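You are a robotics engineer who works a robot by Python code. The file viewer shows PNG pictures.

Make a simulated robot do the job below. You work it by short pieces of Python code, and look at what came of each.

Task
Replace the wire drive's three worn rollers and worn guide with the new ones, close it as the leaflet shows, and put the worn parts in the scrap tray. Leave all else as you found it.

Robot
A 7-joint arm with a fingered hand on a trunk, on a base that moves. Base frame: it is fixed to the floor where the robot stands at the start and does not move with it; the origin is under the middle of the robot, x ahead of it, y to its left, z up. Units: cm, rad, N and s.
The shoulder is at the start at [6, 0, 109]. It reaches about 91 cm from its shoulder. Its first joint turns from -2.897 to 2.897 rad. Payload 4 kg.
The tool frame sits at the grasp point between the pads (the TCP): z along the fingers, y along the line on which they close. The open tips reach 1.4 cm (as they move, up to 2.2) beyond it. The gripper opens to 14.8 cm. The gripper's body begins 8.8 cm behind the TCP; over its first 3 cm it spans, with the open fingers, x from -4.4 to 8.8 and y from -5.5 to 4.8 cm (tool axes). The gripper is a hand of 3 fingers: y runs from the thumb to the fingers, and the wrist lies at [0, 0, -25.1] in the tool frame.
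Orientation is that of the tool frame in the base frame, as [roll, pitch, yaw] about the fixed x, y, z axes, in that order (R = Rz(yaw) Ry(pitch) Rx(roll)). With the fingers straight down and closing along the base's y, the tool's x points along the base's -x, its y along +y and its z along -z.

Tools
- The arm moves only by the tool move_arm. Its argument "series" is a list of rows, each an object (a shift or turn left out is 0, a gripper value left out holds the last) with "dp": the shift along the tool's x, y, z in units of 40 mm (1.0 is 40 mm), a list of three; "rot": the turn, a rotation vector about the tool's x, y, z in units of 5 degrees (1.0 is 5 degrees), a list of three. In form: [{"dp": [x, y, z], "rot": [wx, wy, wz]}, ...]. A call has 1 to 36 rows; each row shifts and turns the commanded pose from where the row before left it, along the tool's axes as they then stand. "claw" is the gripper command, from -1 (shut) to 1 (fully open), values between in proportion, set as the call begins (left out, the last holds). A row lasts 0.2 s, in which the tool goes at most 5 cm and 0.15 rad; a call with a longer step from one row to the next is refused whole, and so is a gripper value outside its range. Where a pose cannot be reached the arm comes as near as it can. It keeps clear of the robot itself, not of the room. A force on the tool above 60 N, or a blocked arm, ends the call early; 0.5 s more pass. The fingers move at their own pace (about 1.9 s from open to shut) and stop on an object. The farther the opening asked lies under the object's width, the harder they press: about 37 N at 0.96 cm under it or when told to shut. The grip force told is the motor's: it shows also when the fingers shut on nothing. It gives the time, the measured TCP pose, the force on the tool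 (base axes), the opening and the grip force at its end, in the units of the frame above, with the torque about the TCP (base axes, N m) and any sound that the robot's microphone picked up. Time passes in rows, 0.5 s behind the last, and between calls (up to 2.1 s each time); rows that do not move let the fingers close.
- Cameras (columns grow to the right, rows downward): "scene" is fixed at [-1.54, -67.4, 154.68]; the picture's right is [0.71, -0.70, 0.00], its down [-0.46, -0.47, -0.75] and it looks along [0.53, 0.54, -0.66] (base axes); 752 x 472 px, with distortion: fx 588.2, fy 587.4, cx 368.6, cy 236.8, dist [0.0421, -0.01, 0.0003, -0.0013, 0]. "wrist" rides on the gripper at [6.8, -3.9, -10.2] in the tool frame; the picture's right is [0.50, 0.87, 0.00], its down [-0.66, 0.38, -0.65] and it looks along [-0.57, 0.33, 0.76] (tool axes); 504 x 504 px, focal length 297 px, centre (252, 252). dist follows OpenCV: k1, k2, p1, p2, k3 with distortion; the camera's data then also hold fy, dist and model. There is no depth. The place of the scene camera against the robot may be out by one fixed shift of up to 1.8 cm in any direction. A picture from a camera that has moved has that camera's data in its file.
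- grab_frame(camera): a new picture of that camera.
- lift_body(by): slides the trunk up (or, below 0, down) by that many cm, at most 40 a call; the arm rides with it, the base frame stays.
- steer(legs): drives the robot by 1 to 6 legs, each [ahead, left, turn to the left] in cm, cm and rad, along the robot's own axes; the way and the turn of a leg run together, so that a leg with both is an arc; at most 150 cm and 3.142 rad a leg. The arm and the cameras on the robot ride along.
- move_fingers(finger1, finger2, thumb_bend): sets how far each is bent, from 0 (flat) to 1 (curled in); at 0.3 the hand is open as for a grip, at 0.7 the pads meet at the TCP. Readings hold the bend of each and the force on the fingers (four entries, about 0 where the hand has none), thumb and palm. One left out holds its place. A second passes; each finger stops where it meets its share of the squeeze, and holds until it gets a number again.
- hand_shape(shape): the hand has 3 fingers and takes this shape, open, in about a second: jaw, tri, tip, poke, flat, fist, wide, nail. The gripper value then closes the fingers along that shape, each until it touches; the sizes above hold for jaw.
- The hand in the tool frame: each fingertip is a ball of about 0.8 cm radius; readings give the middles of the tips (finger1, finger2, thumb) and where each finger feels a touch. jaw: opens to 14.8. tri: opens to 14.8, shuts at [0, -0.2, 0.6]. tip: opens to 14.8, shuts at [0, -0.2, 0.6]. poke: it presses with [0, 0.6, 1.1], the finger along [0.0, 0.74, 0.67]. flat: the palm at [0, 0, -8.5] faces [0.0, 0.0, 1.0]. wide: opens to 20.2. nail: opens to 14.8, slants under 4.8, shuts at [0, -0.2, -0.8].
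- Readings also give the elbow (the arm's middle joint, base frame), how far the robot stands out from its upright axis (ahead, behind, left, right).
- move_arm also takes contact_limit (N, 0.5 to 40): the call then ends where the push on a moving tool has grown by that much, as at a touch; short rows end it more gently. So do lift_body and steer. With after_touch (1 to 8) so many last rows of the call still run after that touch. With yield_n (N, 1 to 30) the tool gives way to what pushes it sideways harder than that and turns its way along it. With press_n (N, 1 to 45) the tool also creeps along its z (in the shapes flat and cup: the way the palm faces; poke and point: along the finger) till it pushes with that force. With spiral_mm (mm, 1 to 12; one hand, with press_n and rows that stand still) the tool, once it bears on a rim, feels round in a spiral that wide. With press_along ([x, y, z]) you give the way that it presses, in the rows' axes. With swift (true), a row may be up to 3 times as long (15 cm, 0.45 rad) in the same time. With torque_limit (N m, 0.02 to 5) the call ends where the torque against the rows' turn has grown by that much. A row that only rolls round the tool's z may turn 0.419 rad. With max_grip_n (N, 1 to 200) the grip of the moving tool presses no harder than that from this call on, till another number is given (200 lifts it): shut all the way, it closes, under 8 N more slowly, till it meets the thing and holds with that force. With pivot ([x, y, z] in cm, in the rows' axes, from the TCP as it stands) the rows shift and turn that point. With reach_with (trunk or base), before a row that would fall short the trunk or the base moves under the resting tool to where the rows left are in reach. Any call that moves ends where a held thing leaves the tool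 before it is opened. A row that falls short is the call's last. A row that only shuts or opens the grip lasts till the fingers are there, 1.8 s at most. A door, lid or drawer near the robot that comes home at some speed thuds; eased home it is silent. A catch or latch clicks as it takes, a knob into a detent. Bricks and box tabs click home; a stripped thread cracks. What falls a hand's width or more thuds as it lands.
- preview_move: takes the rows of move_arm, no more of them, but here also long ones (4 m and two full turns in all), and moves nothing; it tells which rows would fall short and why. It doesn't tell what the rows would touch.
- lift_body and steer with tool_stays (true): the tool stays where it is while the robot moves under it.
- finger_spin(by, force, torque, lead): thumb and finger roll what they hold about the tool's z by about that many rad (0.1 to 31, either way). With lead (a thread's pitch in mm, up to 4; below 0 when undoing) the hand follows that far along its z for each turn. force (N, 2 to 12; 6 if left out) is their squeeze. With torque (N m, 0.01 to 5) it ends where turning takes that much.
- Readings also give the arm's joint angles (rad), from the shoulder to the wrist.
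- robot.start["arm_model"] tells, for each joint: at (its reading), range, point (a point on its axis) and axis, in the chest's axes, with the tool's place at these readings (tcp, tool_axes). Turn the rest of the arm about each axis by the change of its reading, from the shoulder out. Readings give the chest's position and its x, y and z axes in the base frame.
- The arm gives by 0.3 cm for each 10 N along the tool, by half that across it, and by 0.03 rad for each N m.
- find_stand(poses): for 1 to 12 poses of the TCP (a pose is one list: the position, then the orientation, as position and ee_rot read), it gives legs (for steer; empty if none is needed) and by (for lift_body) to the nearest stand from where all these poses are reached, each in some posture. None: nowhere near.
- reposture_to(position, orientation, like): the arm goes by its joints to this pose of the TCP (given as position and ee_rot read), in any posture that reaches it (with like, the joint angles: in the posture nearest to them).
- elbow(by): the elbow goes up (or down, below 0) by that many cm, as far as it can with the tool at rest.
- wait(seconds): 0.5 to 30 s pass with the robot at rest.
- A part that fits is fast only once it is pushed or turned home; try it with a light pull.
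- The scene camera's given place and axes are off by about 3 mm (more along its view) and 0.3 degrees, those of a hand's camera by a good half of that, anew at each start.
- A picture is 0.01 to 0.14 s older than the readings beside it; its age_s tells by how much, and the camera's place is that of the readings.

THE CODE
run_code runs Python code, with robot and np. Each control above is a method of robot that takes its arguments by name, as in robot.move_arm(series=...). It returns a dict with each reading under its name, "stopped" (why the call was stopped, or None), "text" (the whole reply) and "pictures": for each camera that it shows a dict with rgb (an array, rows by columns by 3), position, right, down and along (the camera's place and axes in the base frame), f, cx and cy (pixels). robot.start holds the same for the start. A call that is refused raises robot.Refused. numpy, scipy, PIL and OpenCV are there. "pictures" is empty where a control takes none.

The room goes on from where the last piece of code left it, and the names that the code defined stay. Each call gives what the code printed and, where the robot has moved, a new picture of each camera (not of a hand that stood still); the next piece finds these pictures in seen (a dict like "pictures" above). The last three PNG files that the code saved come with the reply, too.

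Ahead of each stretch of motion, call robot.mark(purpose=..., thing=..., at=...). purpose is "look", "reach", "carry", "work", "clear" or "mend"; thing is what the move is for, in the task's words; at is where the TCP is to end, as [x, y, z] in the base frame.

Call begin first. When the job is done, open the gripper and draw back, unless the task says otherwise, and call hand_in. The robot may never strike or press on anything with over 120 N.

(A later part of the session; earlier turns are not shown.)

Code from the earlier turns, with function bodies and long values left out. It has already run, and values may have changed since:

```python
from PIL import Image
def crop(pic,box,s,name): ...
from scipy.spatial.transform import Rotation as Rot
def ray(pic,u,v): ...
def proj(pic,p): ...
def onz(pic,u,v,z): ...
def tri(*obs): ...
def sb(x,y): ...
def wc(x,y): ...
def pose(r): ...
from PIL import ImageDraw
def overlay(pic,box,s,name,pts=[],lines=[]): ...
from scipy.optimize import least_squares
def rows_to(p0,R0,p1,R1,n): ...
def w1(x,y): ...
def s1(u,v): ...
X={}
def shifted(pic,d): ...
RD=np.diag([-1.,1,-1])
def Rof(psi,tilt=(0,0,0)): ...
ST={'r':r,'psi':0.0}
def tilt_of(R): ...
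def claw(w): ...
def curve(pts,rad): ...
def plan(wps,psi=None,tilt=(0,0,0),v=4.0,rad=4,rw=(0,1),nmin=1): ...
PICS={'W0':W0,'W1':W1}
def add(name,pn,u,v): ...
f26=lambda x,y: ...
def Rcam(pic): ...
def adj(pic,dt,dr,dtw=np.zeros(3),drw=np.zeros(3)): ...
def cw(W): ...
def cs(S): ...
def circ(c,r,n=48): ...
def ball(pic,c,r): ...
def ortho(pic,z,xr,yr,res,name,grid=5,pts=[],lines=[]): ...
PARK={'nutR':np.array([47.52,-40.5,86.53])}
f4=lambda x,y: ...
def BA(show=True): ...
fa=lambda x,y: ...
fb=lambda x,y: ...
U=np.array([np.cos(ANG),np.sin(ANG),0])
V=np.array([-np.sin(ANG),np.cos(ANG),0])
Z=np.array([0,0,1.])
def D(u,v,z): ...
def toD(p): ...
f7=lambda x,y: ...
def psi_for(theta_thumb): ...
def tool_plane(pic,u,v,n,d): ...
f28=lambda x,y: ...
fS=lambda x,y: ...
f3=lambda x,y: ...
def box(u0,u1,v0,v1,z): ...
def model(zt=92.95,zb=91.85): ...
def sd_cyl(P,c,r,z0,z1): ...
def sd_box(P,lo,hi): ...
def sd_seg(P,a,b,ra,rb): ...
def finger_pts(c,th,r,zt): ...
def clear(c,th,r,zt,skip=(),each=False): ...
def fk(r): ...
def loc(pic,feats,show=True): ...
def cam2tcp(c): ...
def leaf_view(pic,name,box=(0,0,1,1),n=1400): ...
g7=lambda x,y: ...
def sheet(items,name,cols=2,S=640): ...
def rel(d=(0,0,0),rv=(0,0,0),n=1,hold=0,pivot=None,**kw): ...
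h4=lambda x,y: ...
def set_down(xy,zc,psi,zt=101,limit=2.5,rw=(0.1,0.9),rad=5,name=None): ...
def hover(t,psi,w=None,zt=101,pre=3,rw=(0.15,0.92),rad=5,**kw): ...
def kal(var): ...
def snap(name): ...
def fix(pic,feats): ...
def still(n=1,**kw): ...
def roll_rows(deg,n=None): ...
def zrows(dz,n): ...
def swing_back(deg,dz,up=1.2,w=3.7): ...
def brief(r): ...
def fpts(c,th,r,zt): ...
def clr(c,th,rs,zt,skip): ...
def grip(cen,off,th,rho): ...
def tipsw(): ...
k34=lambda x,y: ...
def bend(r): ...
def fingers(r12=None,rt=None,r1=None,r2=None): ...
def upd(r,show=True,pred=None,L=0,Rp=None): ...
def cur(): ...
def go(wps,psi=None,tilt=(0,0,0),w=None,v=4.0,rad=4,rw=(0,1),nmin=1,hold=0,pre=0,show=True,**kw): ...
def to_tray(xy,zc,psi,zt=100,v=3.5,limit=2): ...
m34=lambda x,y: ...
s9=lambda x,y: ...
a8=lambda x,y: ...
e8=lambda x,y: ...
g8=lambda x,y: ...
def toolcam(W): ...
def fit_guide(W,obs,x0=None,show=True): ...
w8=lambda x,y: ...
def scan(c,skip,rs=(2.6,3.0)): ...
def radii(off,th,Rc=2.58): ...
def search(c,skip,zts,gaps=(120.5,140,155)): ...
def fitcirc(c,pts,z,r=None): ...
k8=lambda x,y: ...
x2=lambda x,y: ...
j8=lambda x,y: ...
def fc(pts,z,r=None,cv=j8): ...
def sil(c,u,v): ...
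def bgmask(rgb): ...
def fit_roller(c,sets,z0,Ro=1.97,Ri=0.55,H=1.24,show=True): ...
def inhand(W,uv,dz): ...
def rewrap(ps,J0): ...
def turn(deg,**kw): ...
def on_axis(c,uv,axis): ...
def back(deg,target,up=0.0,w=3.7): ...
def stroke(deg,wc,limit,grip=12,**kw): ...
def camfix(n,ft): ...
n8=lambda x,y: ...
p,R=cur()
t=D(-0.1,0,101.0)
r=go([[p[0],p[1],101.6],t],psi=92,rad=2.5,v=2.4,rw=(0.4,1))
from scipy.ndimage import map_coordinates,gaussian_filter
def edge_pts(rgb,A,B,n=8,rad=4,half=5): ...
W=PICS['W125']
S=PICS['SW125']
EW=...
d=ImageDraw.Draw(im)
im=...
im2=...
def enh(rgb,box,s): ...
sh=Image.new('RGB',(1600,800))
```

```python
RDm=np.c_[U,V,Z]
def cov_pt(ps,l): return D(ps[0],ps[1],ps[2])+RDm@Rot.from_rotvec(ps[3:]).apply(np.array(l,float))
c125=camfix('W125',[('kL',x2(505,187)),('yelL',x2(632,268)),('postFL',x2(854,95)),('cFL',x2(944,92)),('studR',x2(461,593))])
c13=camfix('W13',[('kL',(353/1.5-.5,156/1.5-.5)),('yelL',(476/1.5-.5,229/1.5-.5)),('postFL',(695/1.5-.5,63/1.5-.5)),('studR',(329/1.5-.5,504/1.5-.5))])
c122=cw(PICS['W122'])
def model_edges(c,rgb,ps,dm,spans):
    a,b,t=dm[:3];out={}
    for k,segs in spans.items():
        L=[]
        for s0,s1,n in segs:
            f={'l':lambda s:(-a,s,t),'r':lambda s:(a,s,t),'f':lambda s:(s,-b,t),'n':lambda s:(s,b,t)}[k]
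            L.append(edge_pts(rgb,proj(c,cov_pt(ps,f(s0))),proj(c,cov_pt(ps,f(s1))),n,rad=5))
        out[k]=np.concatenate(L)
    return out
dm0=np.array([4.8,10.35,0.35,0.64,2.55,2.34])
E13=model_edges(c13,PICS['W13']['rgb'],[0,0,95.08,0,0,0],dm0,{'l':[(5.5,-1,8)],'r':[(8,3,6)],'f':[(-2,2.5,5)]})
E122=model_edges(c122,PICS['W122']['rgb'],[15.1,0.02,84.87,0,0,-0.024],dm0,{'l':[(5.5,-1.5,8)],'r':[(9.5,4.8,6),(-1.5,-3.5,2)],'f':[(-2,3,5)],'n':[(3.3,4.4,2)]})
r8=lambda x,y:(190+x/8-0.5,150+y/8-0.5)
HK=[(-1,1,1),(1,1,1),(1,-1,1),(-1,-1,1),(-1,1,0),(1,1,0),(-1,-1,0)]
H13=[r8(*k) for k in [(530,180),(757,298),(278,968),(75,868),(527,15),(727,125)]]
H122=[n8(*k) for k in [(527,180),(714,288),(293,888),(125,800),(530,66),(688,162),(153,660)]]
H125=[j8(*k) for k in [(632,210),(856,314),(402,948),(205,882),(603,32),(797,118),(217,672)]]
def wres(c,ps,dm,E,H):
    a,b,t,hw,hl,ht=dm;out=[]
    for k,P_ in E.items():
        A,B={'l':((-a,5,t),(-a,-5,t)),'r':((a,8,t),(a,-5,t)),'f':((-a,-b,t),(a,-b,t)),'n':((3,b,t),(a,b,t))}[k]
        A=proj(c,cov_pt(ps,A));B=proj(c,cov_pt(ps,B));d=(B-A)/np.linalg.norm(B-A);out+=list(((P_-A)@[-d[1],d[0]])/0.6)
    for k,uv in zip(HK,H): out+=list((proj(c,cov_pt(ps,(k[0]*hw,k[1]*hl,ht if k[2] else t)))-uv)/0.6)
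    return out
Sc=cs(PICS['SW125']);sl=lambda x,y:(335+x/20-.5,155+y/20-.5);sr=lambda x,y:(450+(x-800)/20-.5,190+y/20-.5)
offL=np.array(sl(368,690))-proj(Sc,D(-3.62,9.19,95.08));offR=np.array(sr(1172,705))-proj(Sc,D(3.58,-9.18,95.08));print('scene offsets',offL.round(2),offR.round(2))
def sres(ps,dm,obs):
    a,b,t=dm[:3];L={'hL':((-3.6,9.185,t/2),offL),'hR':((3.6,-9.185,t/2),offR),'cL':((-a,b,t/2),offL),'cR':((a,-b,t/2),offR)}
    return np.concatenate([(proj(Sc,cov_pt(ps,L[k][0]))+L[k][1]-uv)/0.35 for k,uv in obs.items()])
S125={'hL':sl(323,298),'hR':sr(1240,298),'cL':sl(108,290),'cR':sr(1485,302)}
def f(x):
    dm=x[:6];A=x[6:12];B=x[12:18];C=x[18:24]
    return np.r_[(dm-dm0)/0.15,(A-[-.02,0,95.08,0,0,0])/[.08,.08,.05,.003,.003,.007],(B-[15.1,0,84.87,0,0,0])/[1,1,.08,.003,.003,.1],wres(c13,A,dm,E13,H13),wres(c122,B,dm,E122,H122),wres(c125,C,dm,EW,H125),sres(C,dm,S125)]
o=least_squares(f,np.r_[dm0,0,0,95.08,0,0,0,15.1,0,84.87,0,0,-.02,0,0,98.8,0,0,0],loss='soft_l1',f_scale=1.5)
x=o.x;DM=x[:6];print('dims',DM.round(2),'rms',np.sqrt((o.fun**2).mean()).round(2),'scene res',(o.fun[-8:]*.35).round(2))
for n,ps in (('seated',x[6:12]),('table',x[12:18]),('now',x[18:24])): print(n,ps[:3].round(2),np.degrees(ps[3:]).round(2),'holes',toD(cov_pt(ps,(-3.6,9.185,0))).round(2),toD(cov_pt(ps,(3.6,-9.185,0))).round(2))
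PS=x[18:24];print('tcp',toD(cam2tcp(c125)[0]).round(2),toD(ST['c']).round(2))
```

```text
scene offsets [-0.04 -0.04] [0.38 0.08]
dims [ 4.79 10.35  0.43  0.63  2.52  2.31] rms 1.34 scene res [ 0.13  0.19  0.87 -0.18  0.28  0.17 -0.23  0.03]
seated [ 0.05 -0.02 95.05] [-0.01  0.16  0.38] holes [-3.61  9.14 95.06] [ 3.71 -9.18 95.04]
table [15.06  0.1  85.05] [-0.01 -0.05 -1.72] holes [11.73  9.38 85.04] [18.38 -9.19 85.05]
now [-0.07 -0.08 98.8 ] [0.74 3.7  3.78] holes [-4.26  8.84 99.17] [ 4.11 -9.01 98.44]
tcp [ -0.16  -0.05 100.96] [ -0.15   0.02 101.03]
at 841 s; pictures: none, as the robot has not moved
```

```python
import inspect
print(offL,offR)
print({k:toD(v).round(2) for k,v in X.items()})
W,S=snap('W126')
Image.fromarray(W['rgb']).resize((1008,1008),Image.LANCZOS).save('w.png')
Image.fromarray(S['rgb']).resize((1504,944),Image.LANCZOS).save('s.png')
```

```text
[-0.03854195 -0.03897619] [0.38437542 0.07726255]
{'nutR': array([ 3.57, -9.17, 97.04]), 'nutL': array([-3.61,  9.21, 97.05]), 'redR': array([-2.08, -3.37, 94.46]), 'redL': array([-2.06,  3.41, 94.51]), 'yelR': array([ 2.05, -3.44, 94.37]), 'postNR': array([-3.61, -9.2 , 95.03]), 'postFL': array([ 3.59,  9.17, 95.07]), 'cNL': array([-7.57, 11.14, 90.78]), 'cFR': array([  7.77, -11.14,  90.87]), 'foot': array([ -6.56, -13.27,  85.36]), 'leaf': array([28.03, 11.89, 84.48]), 'steel': array([32.46, 40.5 , 85.33]), 'brass2': array([ -2.24, -37.64,  86.  ]), 'cNR': array([ -7.6 , -11.13,  90.85]), 'yelL': array([ 2.06,  3.42, 94.41]), 'gNL': array([-0.71,  0.69, 93.58]), 'gFL': array([ 0.75,  0.64, 93.65]), 'gFR': array([ 0.69, -0.78, 93.61]), 'gNR': array([-0.72, -0.77, 93.52]), 'wRNi': array([-0.73, -6.23, 93.53]), 'wRFi': array([ 0.76, -6.18, 93.59]), 'wRNo': array([-0.74, -8.62, 93.64]), 'studR': array([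 3.61, -9.09, 96.22]), 'pinR1': array([ 4.8 , -3.46, 92.3 ]), 'pinR2': array([ 6.4 , -3.43, 91.92]), 'pinL1': array([ 4.78,  3.41, 92.54]), 'pinL2': array([ 6.35,  3.4 , 92.24]), 'wRnoz': array([-0.  , -4.98, 92.52]), 'wRFo': array([ 0.72, -8.58, 93.67]), 'wLFo': array([ 0.72,  8.62, 93.56]), 'wLFi': array([ 0.77,  6.17, 93.63]), 'wLNi': array([-1.01,  6.2 , 93.66]), 'wLnoz': array([ 0.  ,  4.94, 92.7 ]), 'cFL': array([ 7.77, 11.14, 90.85]), 'kR': array([-2.06, -3.41, 94.5 ]), 'kL': array([-2.06,  3.41, 94.52]), 'sR': array([-2.08, -3.36, 93.93]), 'sL': array([-2.07,  3.43, 93.94]), 'studL': array([-3.65,  9.21, 96.24]), 'axR': array([ 2.06, -3.41, 93.88])}
at 841 s; pictures: w.png, s.png
```

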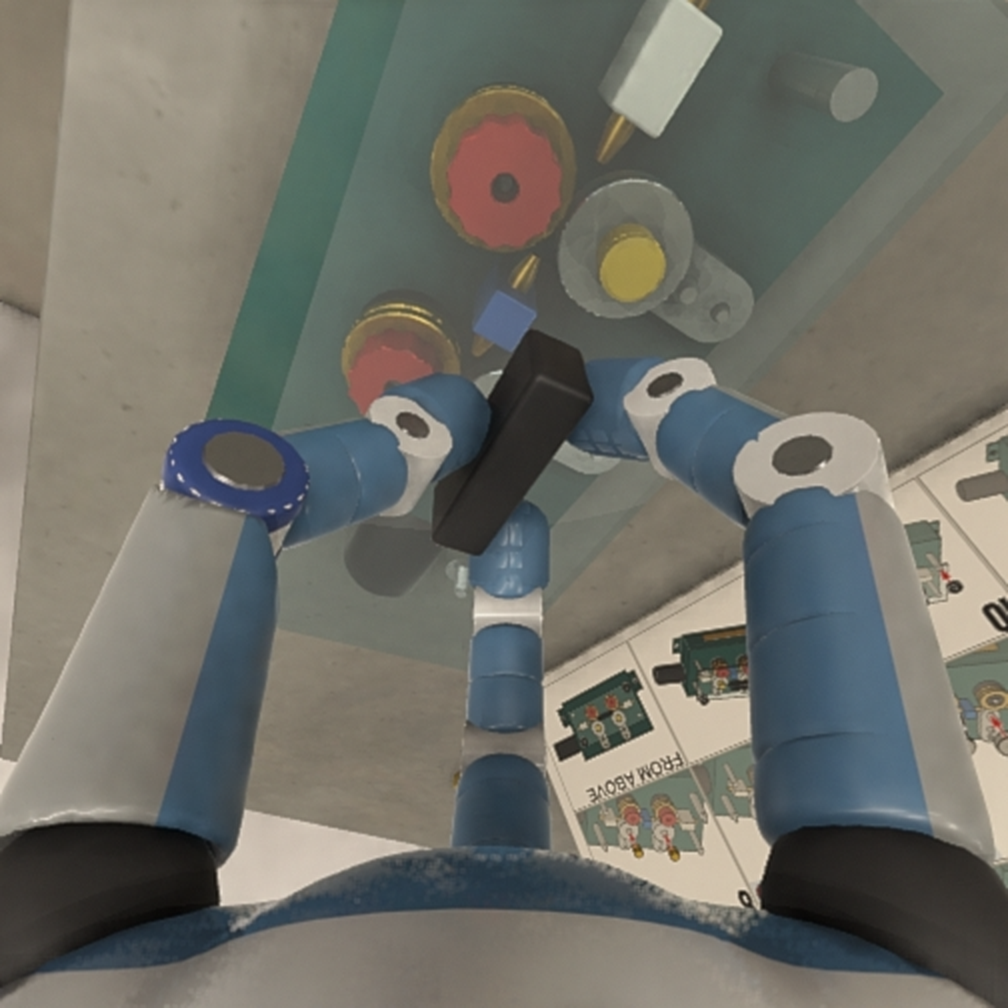

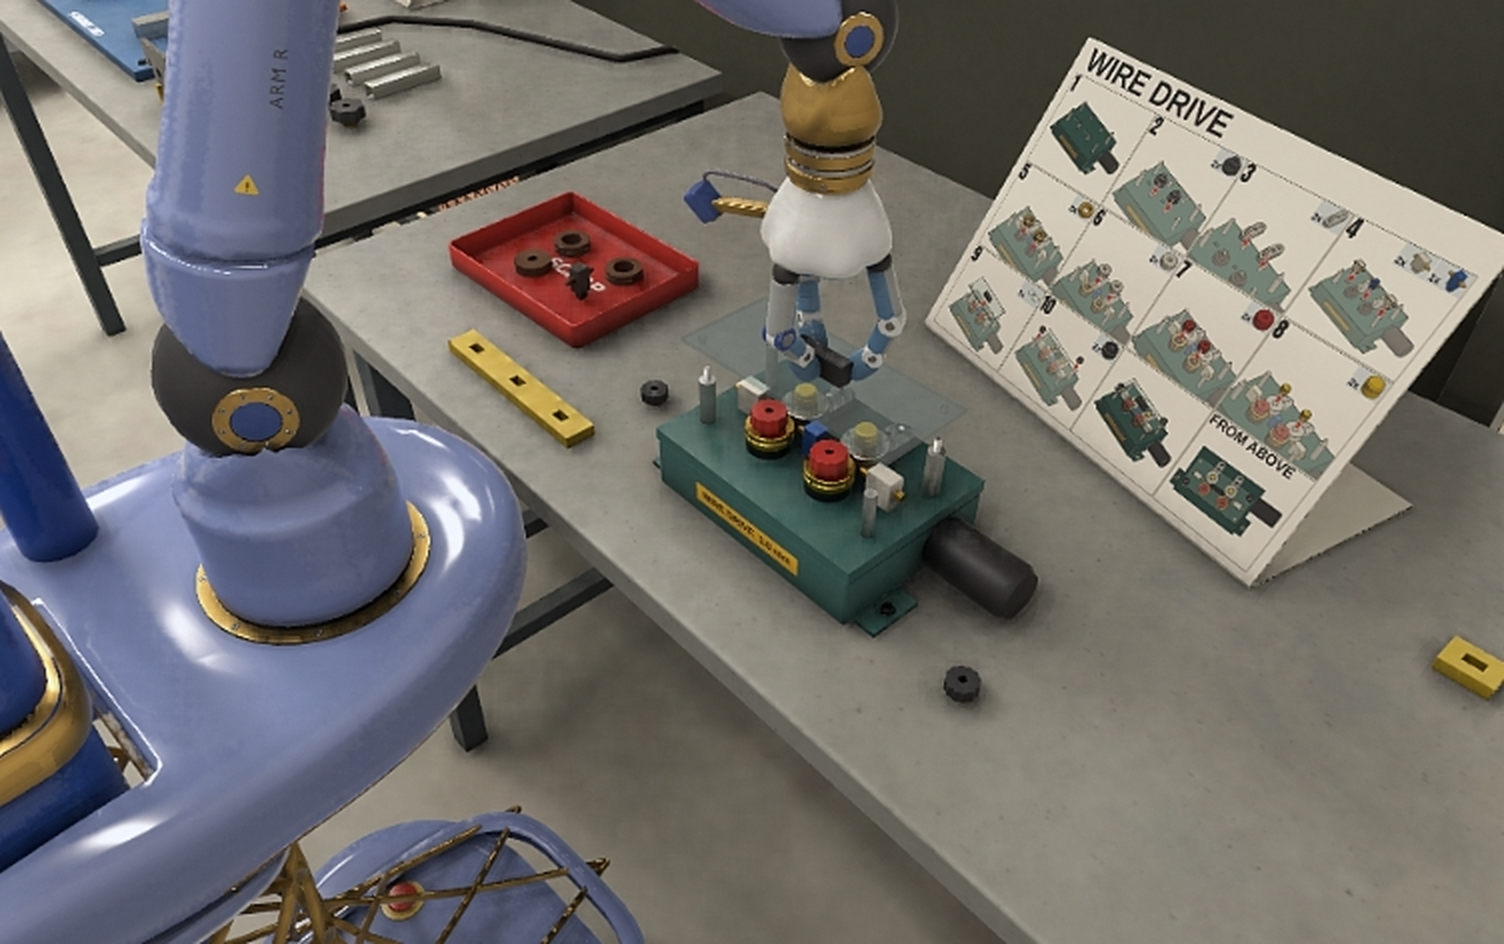

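```python
def cov_move(ps,tgt,yaw=0.2):
    Rc_=Rot.from_rotvec([0,0,np.radians(yaw)])*Rot.from_rotvec(ps[3:]).inv()
    rv=RDm@Rc_.as_rotvec();p,R=cur();c0=D(*ps[:3])
    pn=D(*tgt)+Rot.from_rotvec(rv).apply(p-c0)
    return pn-p,np.degrees(rv)
d,rv=cov_move(PS,(0.02,-0.01,96.65));print(d,rv)
robot.mark(purpose='carry',thing='cover',at=(ST['c']+d).round(1).tolist())
r=rel(d,rv,n=5,contact_limit=4)
W,S=snap('W127')
Image.fromarray(W['rgb']).resize((1008,1008),Image.LANCZOS).save('w.png')
enh(S['rgb'],(325,140,505,270),8).save('s.png')
crop(S,(325,140,505,270),8,'s2.png')
```

```text
[-0.03672436  0.11136254 -2.16445455] [-0.9296486  -3.65938091 -3.5798871 ]
t 842.7 p [54.13, -19.66, 98.92] psi 95.6 tilt [-1.1 -4. ] F [0.2, -0.3, -1.4] M [0.0, 0.03, -0.02] w 1.51 gf 10.4 ff [5.9, 4.3, 0.1, 0.1, 10.4, 0.0] 
  tips [[1.72, 1.36, 0.61], [-2.03, 1.46, 0.73], [0.07, -1.09, 0.57]] bend [0.62, 0.6, 0.68] J [0.44, 0.171, -0.01, 2.075, 0.019, 0.826, -0.368] stop None ['touch: [[1.7, 0.85, 0.55], [-2.09, 0.84, 0.69], [0.06, -0.62, 0.68]]', "joints allow a turn about the tool's z of: [3.491, -2.793]"]
  in drive [-0.19  0.11 98.87]
at 843 s; pictures: scene, wrist, w.png, s.png, s2.png
```

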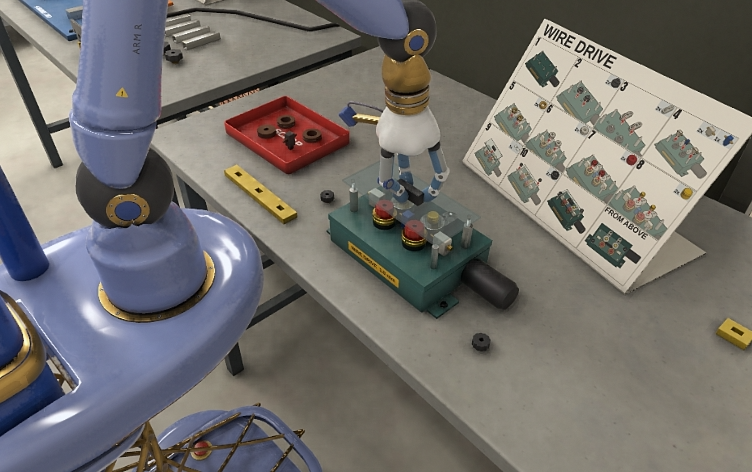

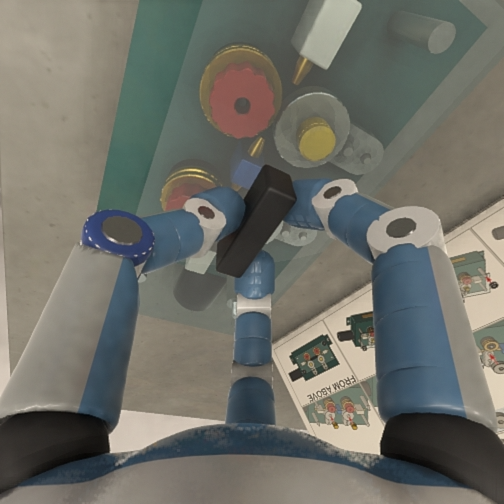

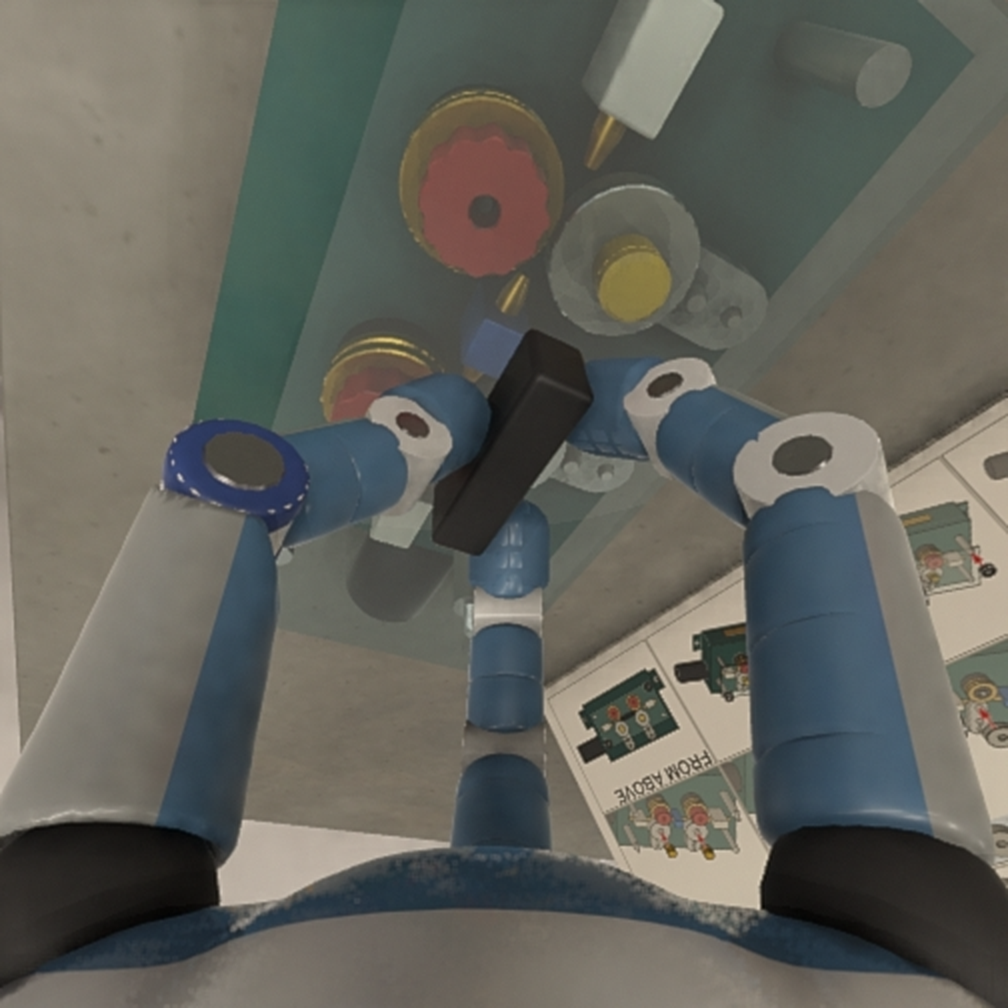

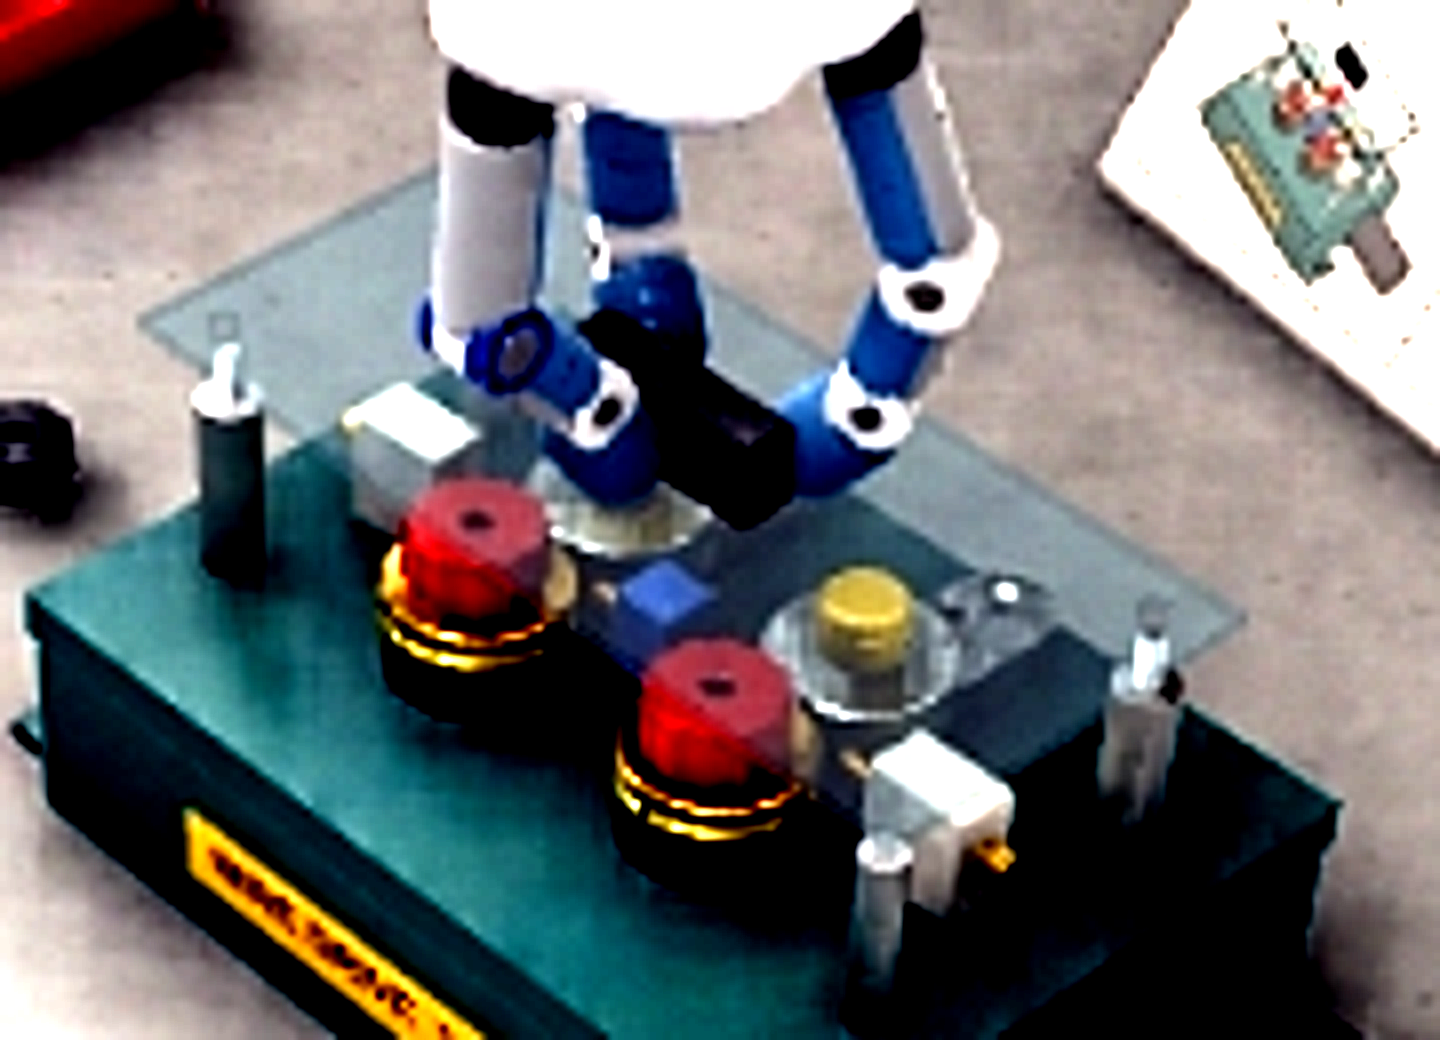

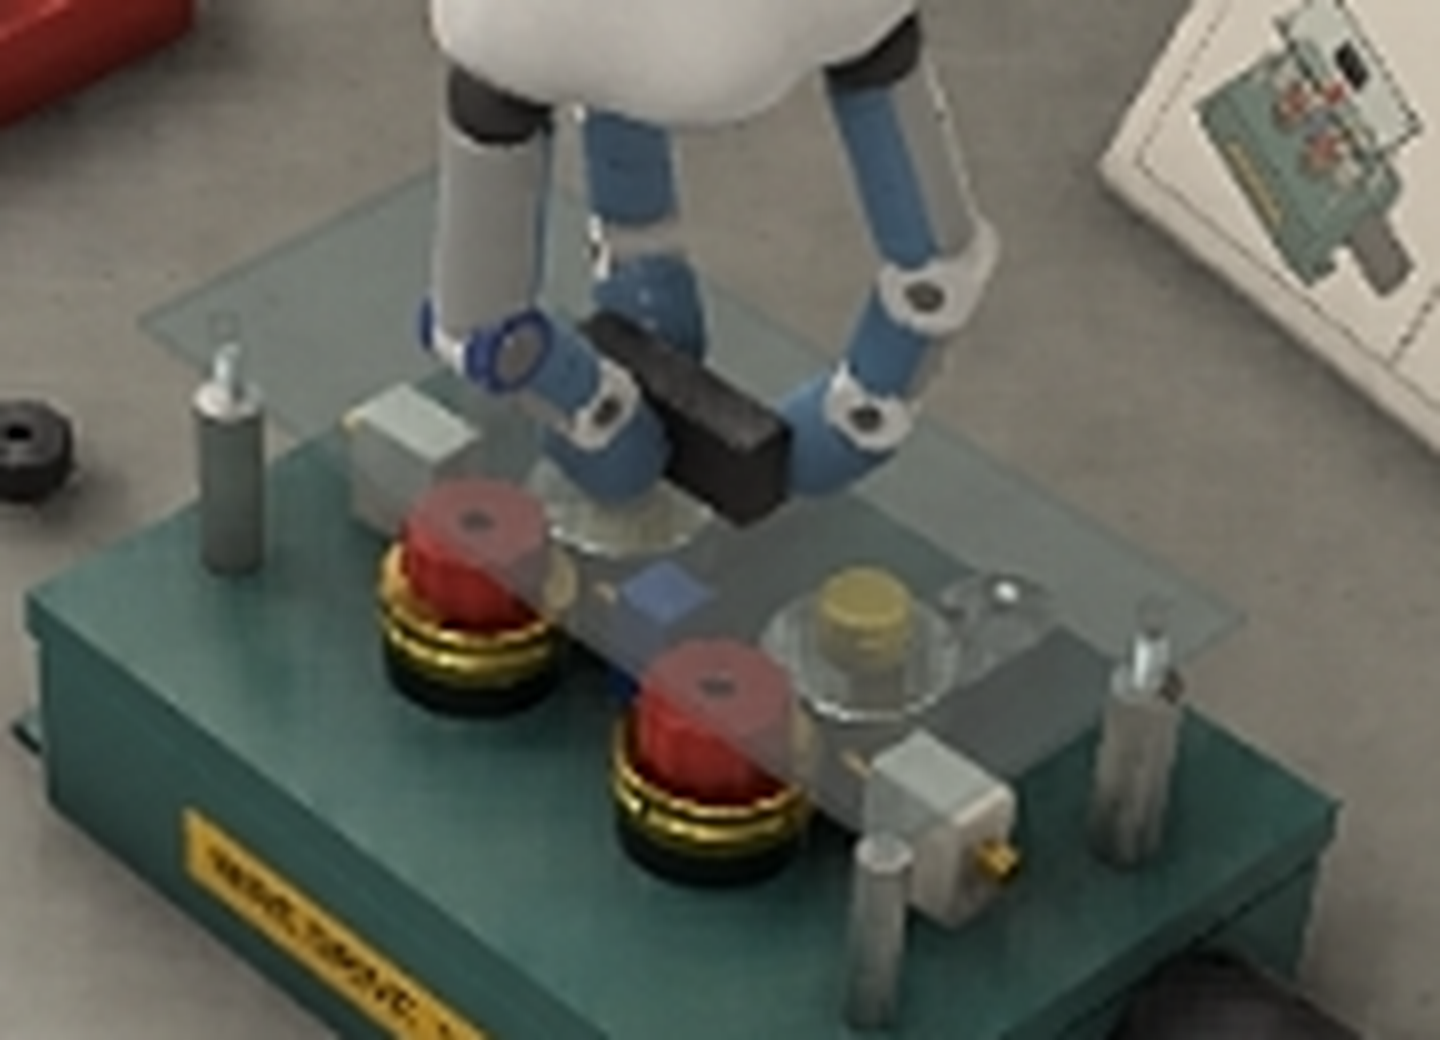

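```python
c127=camfix('W127',[('kL',x2(484.5,210.5)),('yelL',x2(635,287)),('postFL',x2(882,74)),('cFL',x2(976,54))])
p,R=cam2tcp(c127);print(toD(p).round(2),toD(ST['p']).round(2),toD(ST['c']).round(2))
p0,R0=cam2tcp(c125)
cc=p+R@R0.T@(D(*PS[:3])-p0);Rn=Rot.from_matrix(RDm.T@R@R0.T@RDm)*Rot.from_rotvec(PS[3:])
ps=np.r_[toD(cc),Rn.as_rotvec()];print(ps[:3].round(2),np.degrees(ps[3:]).round(2))
for l in [(-3.6,9.185,0),(3.6,-9.185,0)]: print(toD(cov_pt(ps,l)).round(2))
S127={'hL':(325+224/8-.5,140+324/8-.5),'hR':(325+1155/8-.5,140+614/8-.5),'cL':(325+138/8-.5,140+323/8-.5),'cR':(325+1250/8-.5,140+618/8-.5)}
print((sres(ps,DM,S127)*.35).round(2))
pts=[X[k] for k in ['kL','yelL','postFL','cFL','postNR','studR','gNL','gFL','gNR','pinL1','pinL2','wLFi','wLNi','pinR1','pinR2']]+[cov_pt(ps,(3.6,-9.185,z)) for z in (0,.43)]
a,b,t=DM[:3]
overlay(c127,(0,0,504,504),2,'w.png',pts,[[cov_pt(ps,q) for q in [(-a,5,t),(-a,-b,t),(a,-b,t),(a,b,t),(0,b,t)]]])
enh(W['rgb'],(200,270,280,340),12).save('s.png')
```

```text
[-0.24  0.03 98.82] [-0.2   0.09 98.86] [-0.19  0.11 98.87]
[-0.01 -0.03 96.67] [0.03 0.08 0.1 ]
[-3.63  9.15 96.68]
[ 3.6  -9.21 96.66]
[ 0.31  0.07  0.81 -0.65  0.74 -0.14  0.16 -0.77]
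at 843 s; pictures: w.png, s.png
```

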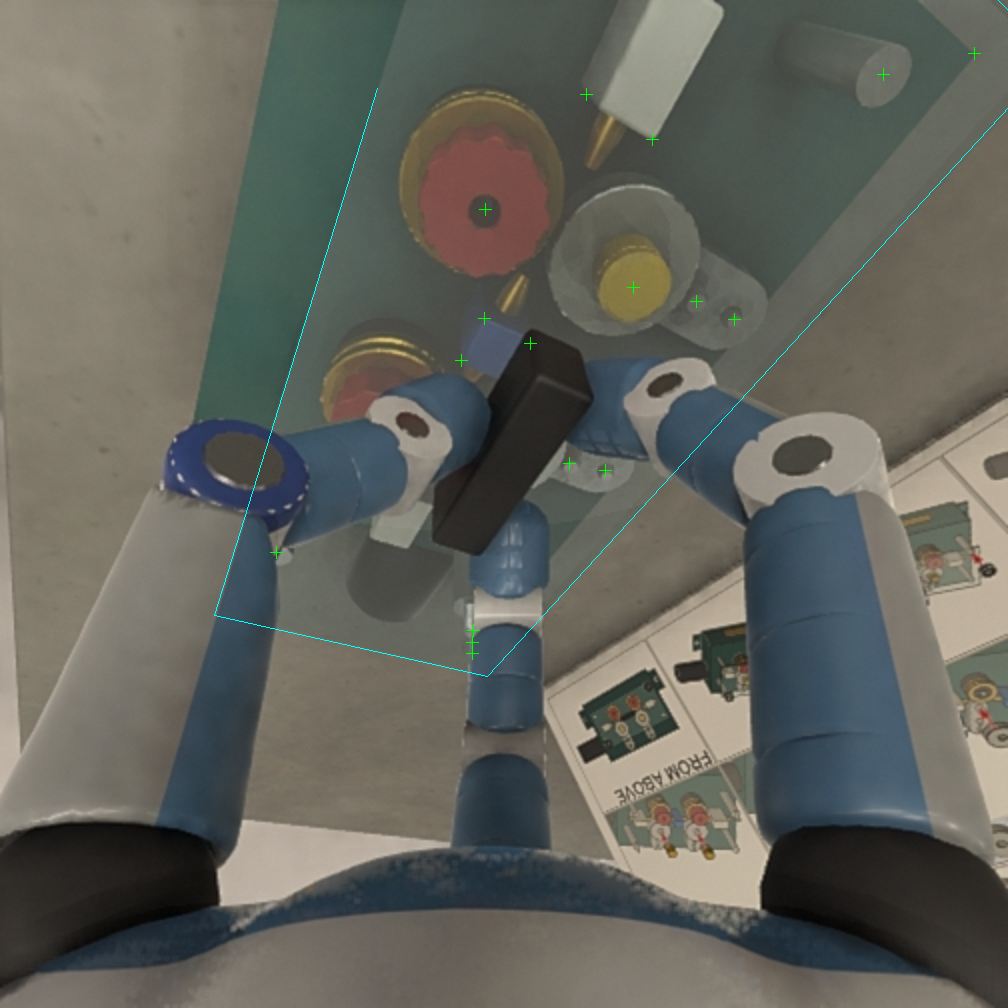

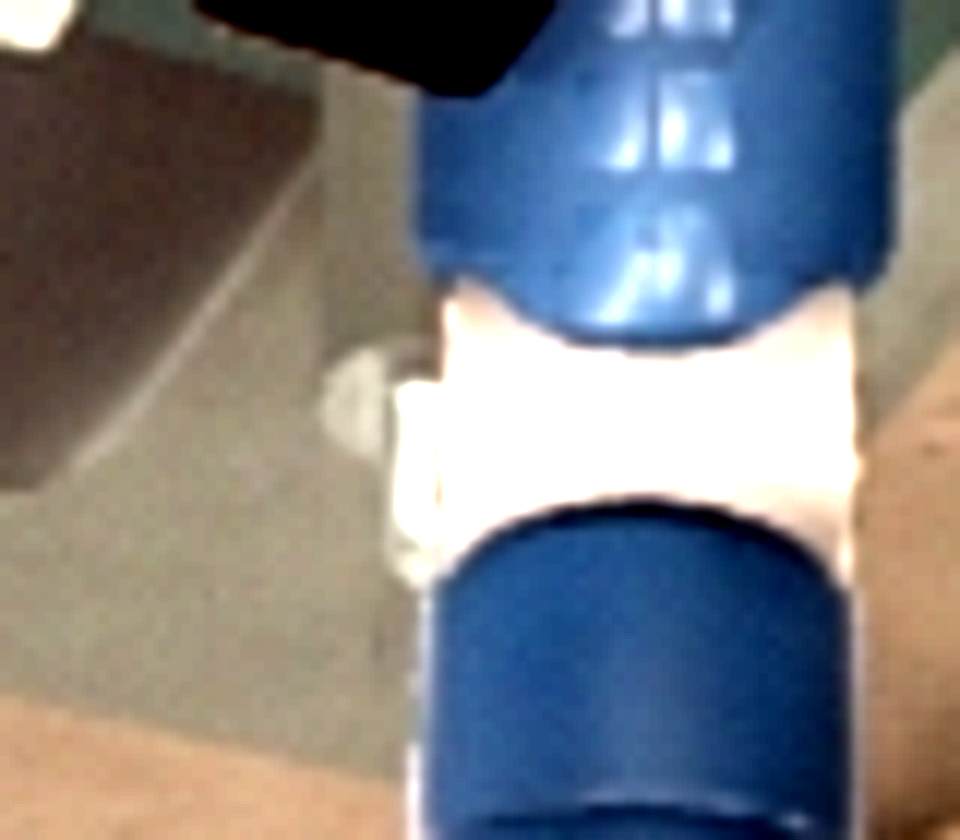

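```python
d=0.02*V+np.array([0,0,-1.7])
robot.mark(purpose='carry',thing='cover',at=(ST['c']+d).round(1).tolist())
r=rel(d,(0,0,0),n=6,contact_limit=2.5)
W,S=snap('W128')
Image.fromarray(W['rgb']).resize((1008,1008),Image.LANCZOS).save('w.png')
enh(S['rgb'],(325,140,505,270),8).save('s.png')
```

```text
t 844.3 p [54.1, -19.79, 97.26] psi 95.6 tilt [-1.1 -4. ] F [0.0, -0.7, 0.1] M [-0.06, -0.02, 0.0] w 1.5 gf 10.4 ff [6.2, 4.6, 0.0, 0.1, 11.2, 0.1] 
  tips [[1.72, 1.36, 0.61], [-2.03, 1.46, 0.73], [0.07, -1.09, 0.57]] bend [0.62, 0.6, 0.68] J [0.44, 0.199, -0.012, 2.096, 0.021, 0.775, -0.372] stop None ['touch: [[1.73, 0.8, 0.61], [-2.08, 0.94, 0.73], [0.09, -0.63, 0.72]]', "joints allow a turn about the tool's z of: [3.491, -2.793]"]
  in drive [-0.19 -0.01 97.23]
at 844 s; pictures: scene, wrist, w.png, s.png
```

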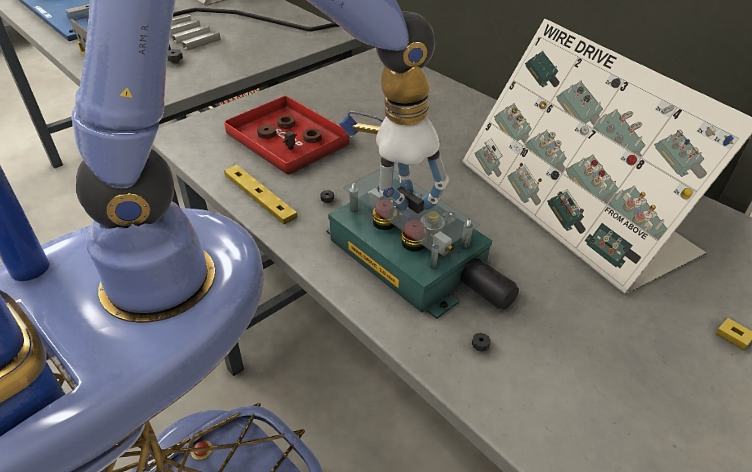

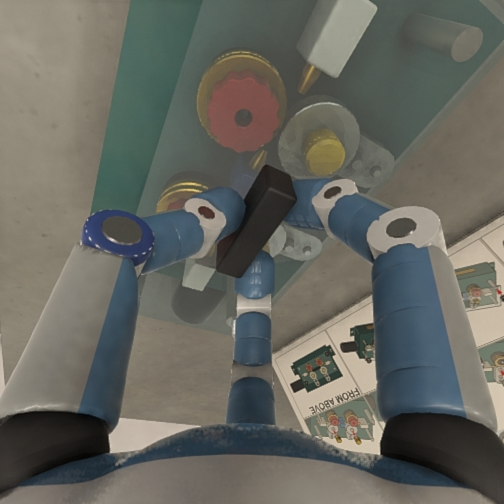

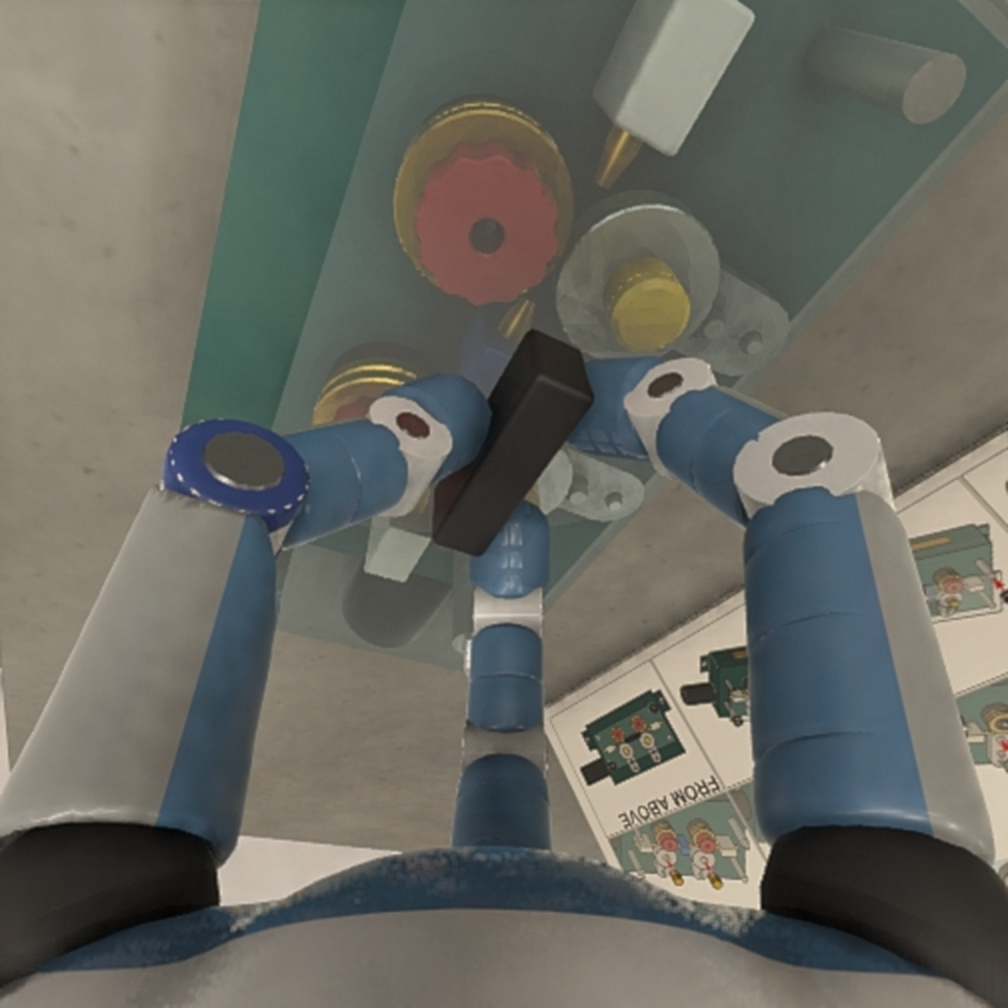

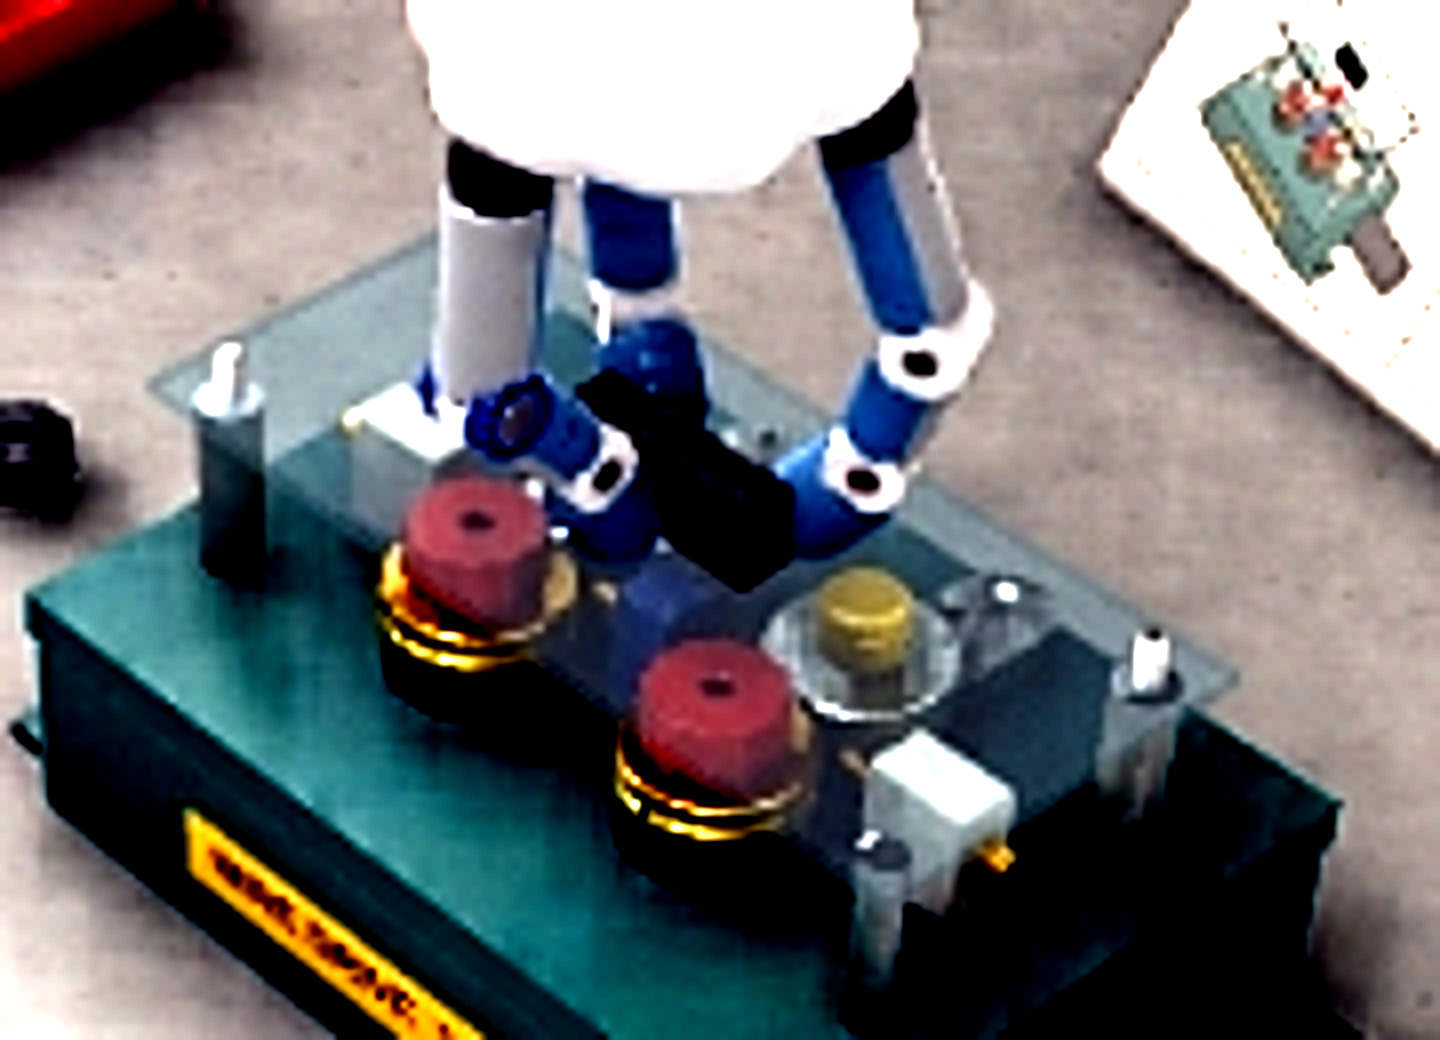

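```python
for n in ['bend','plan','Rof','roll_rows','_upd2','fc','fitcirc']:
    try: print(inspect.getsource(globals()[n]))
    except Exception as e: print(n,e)
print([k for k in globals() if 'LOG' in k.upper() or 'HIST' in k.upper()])
print(PARK)
for k,P_ in PICS.items():
    if 'tcp' in P_ and int(''.join(ch for ch in k if ch.isdigit()) or 0)<22:
        M_=RD.T@P_['tcp'][1];print(k,toD(P_['tcp'][0]).round(2),P_['tcp'][0].round(2),round(np.degrees(np.arctan2(M_[1,0],M_[0,0]))))
```

```text
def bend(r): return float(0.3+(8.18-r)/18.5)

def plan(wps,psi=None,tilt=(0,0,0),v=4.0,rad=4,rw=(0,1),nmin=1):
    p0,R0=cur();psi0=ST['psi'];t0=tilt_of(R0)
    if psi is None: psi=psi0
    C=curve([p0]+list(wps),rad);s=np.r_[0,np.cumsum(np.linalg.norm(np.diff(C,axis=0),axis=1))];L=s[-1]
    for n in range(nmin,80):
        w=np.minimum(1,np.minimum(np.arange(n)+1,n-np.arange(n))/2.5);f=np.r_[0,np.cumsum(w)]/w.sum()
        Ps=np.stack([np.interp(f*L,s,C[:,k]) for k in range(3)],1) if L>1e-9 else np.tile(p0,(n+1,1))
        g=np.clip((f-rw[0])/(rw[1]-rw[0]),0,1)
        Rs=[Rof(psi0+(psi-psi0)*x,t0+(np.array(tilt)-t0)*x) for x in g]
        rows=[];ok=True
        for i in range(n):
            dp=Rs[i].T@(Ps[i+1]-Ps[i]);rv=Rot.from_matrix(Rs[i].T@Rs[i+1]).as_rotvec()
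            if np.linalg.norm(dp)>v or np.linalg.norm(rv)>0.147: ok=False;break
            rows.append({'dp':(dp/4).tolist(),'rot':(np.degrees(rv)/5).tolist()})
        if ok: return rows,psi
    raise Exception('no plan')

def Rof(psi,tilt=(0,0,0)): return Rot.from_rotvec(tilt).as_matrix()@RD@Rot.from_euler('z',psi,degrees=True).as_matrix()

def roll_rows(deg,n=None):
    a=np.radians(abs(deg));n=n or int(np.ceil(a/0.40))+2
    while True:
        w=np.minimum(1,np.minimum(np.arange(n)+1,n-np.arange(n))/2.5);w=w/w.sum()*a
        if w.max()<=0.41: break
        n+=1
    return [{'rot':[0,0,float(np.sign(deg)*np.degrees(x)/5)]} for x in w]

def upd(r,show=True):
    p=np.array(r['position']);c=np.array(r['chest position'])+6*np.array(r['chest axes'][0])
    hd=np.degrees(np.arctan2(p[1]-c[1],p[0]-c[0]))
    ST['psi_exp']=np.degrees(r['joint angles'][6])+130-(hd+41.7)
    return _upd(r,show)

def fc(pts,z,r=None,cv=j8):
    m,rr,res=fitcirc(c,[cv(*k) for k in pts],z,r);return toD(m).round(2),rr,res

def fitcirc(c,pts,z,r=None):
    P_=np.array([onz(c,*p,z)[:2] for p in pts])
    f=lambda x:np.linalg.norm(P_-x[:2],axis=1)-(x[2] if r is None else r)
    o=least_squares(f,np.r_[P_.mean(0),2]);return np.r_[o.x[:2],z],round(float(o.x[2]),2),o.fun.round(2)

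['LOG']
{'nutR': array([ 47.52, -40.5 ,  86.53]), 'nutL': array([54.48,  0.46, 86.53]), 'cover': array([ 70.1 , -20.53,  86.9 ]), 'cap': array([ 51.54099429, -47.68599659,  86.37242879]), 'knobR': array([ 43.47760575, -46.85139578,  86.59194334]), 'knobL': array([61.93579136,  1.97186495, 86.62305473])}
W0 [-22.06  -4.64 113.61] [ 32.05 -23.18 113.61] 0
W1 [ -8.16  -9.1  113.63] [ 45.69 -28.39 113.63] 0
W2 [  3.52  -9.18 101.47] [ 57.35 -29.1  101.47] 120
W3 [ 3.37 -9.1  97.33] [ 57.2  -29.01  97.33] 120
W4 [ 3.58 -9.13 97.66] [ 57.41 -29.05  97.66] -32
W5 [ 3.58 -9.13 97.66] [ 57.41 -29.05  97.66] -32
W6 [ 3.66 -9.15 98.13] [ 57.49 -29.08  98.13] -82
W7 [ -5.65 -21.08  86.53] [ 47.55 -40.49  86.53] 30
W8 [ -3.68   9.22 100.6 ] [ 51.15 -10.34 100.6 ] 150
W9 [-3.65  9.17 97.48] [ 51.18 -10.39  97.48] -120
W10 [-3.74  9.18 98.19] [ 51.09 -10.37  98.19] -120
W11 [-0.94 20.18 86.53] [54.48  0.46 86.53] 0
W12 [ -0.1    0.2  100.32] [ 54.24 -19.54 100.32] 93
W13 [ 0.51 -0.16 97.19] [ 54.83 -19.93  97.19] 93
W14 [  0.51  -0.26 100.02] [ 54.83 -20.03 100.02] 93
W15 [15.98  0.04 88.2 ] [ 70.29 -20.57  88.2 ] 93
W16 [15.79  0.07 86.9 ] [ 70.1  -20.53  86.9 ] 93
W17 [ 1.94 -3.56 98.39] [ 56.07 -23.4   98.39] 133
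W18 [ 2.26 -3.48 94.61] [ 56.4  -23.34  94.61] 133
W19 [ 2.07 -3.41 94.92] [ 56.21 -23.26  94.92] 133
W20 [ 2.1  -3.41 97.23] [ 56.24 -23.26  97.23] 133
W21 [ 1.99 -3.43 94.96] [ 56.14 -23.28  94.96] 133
at 844 s; pictures: none, as the robot has not moved
```

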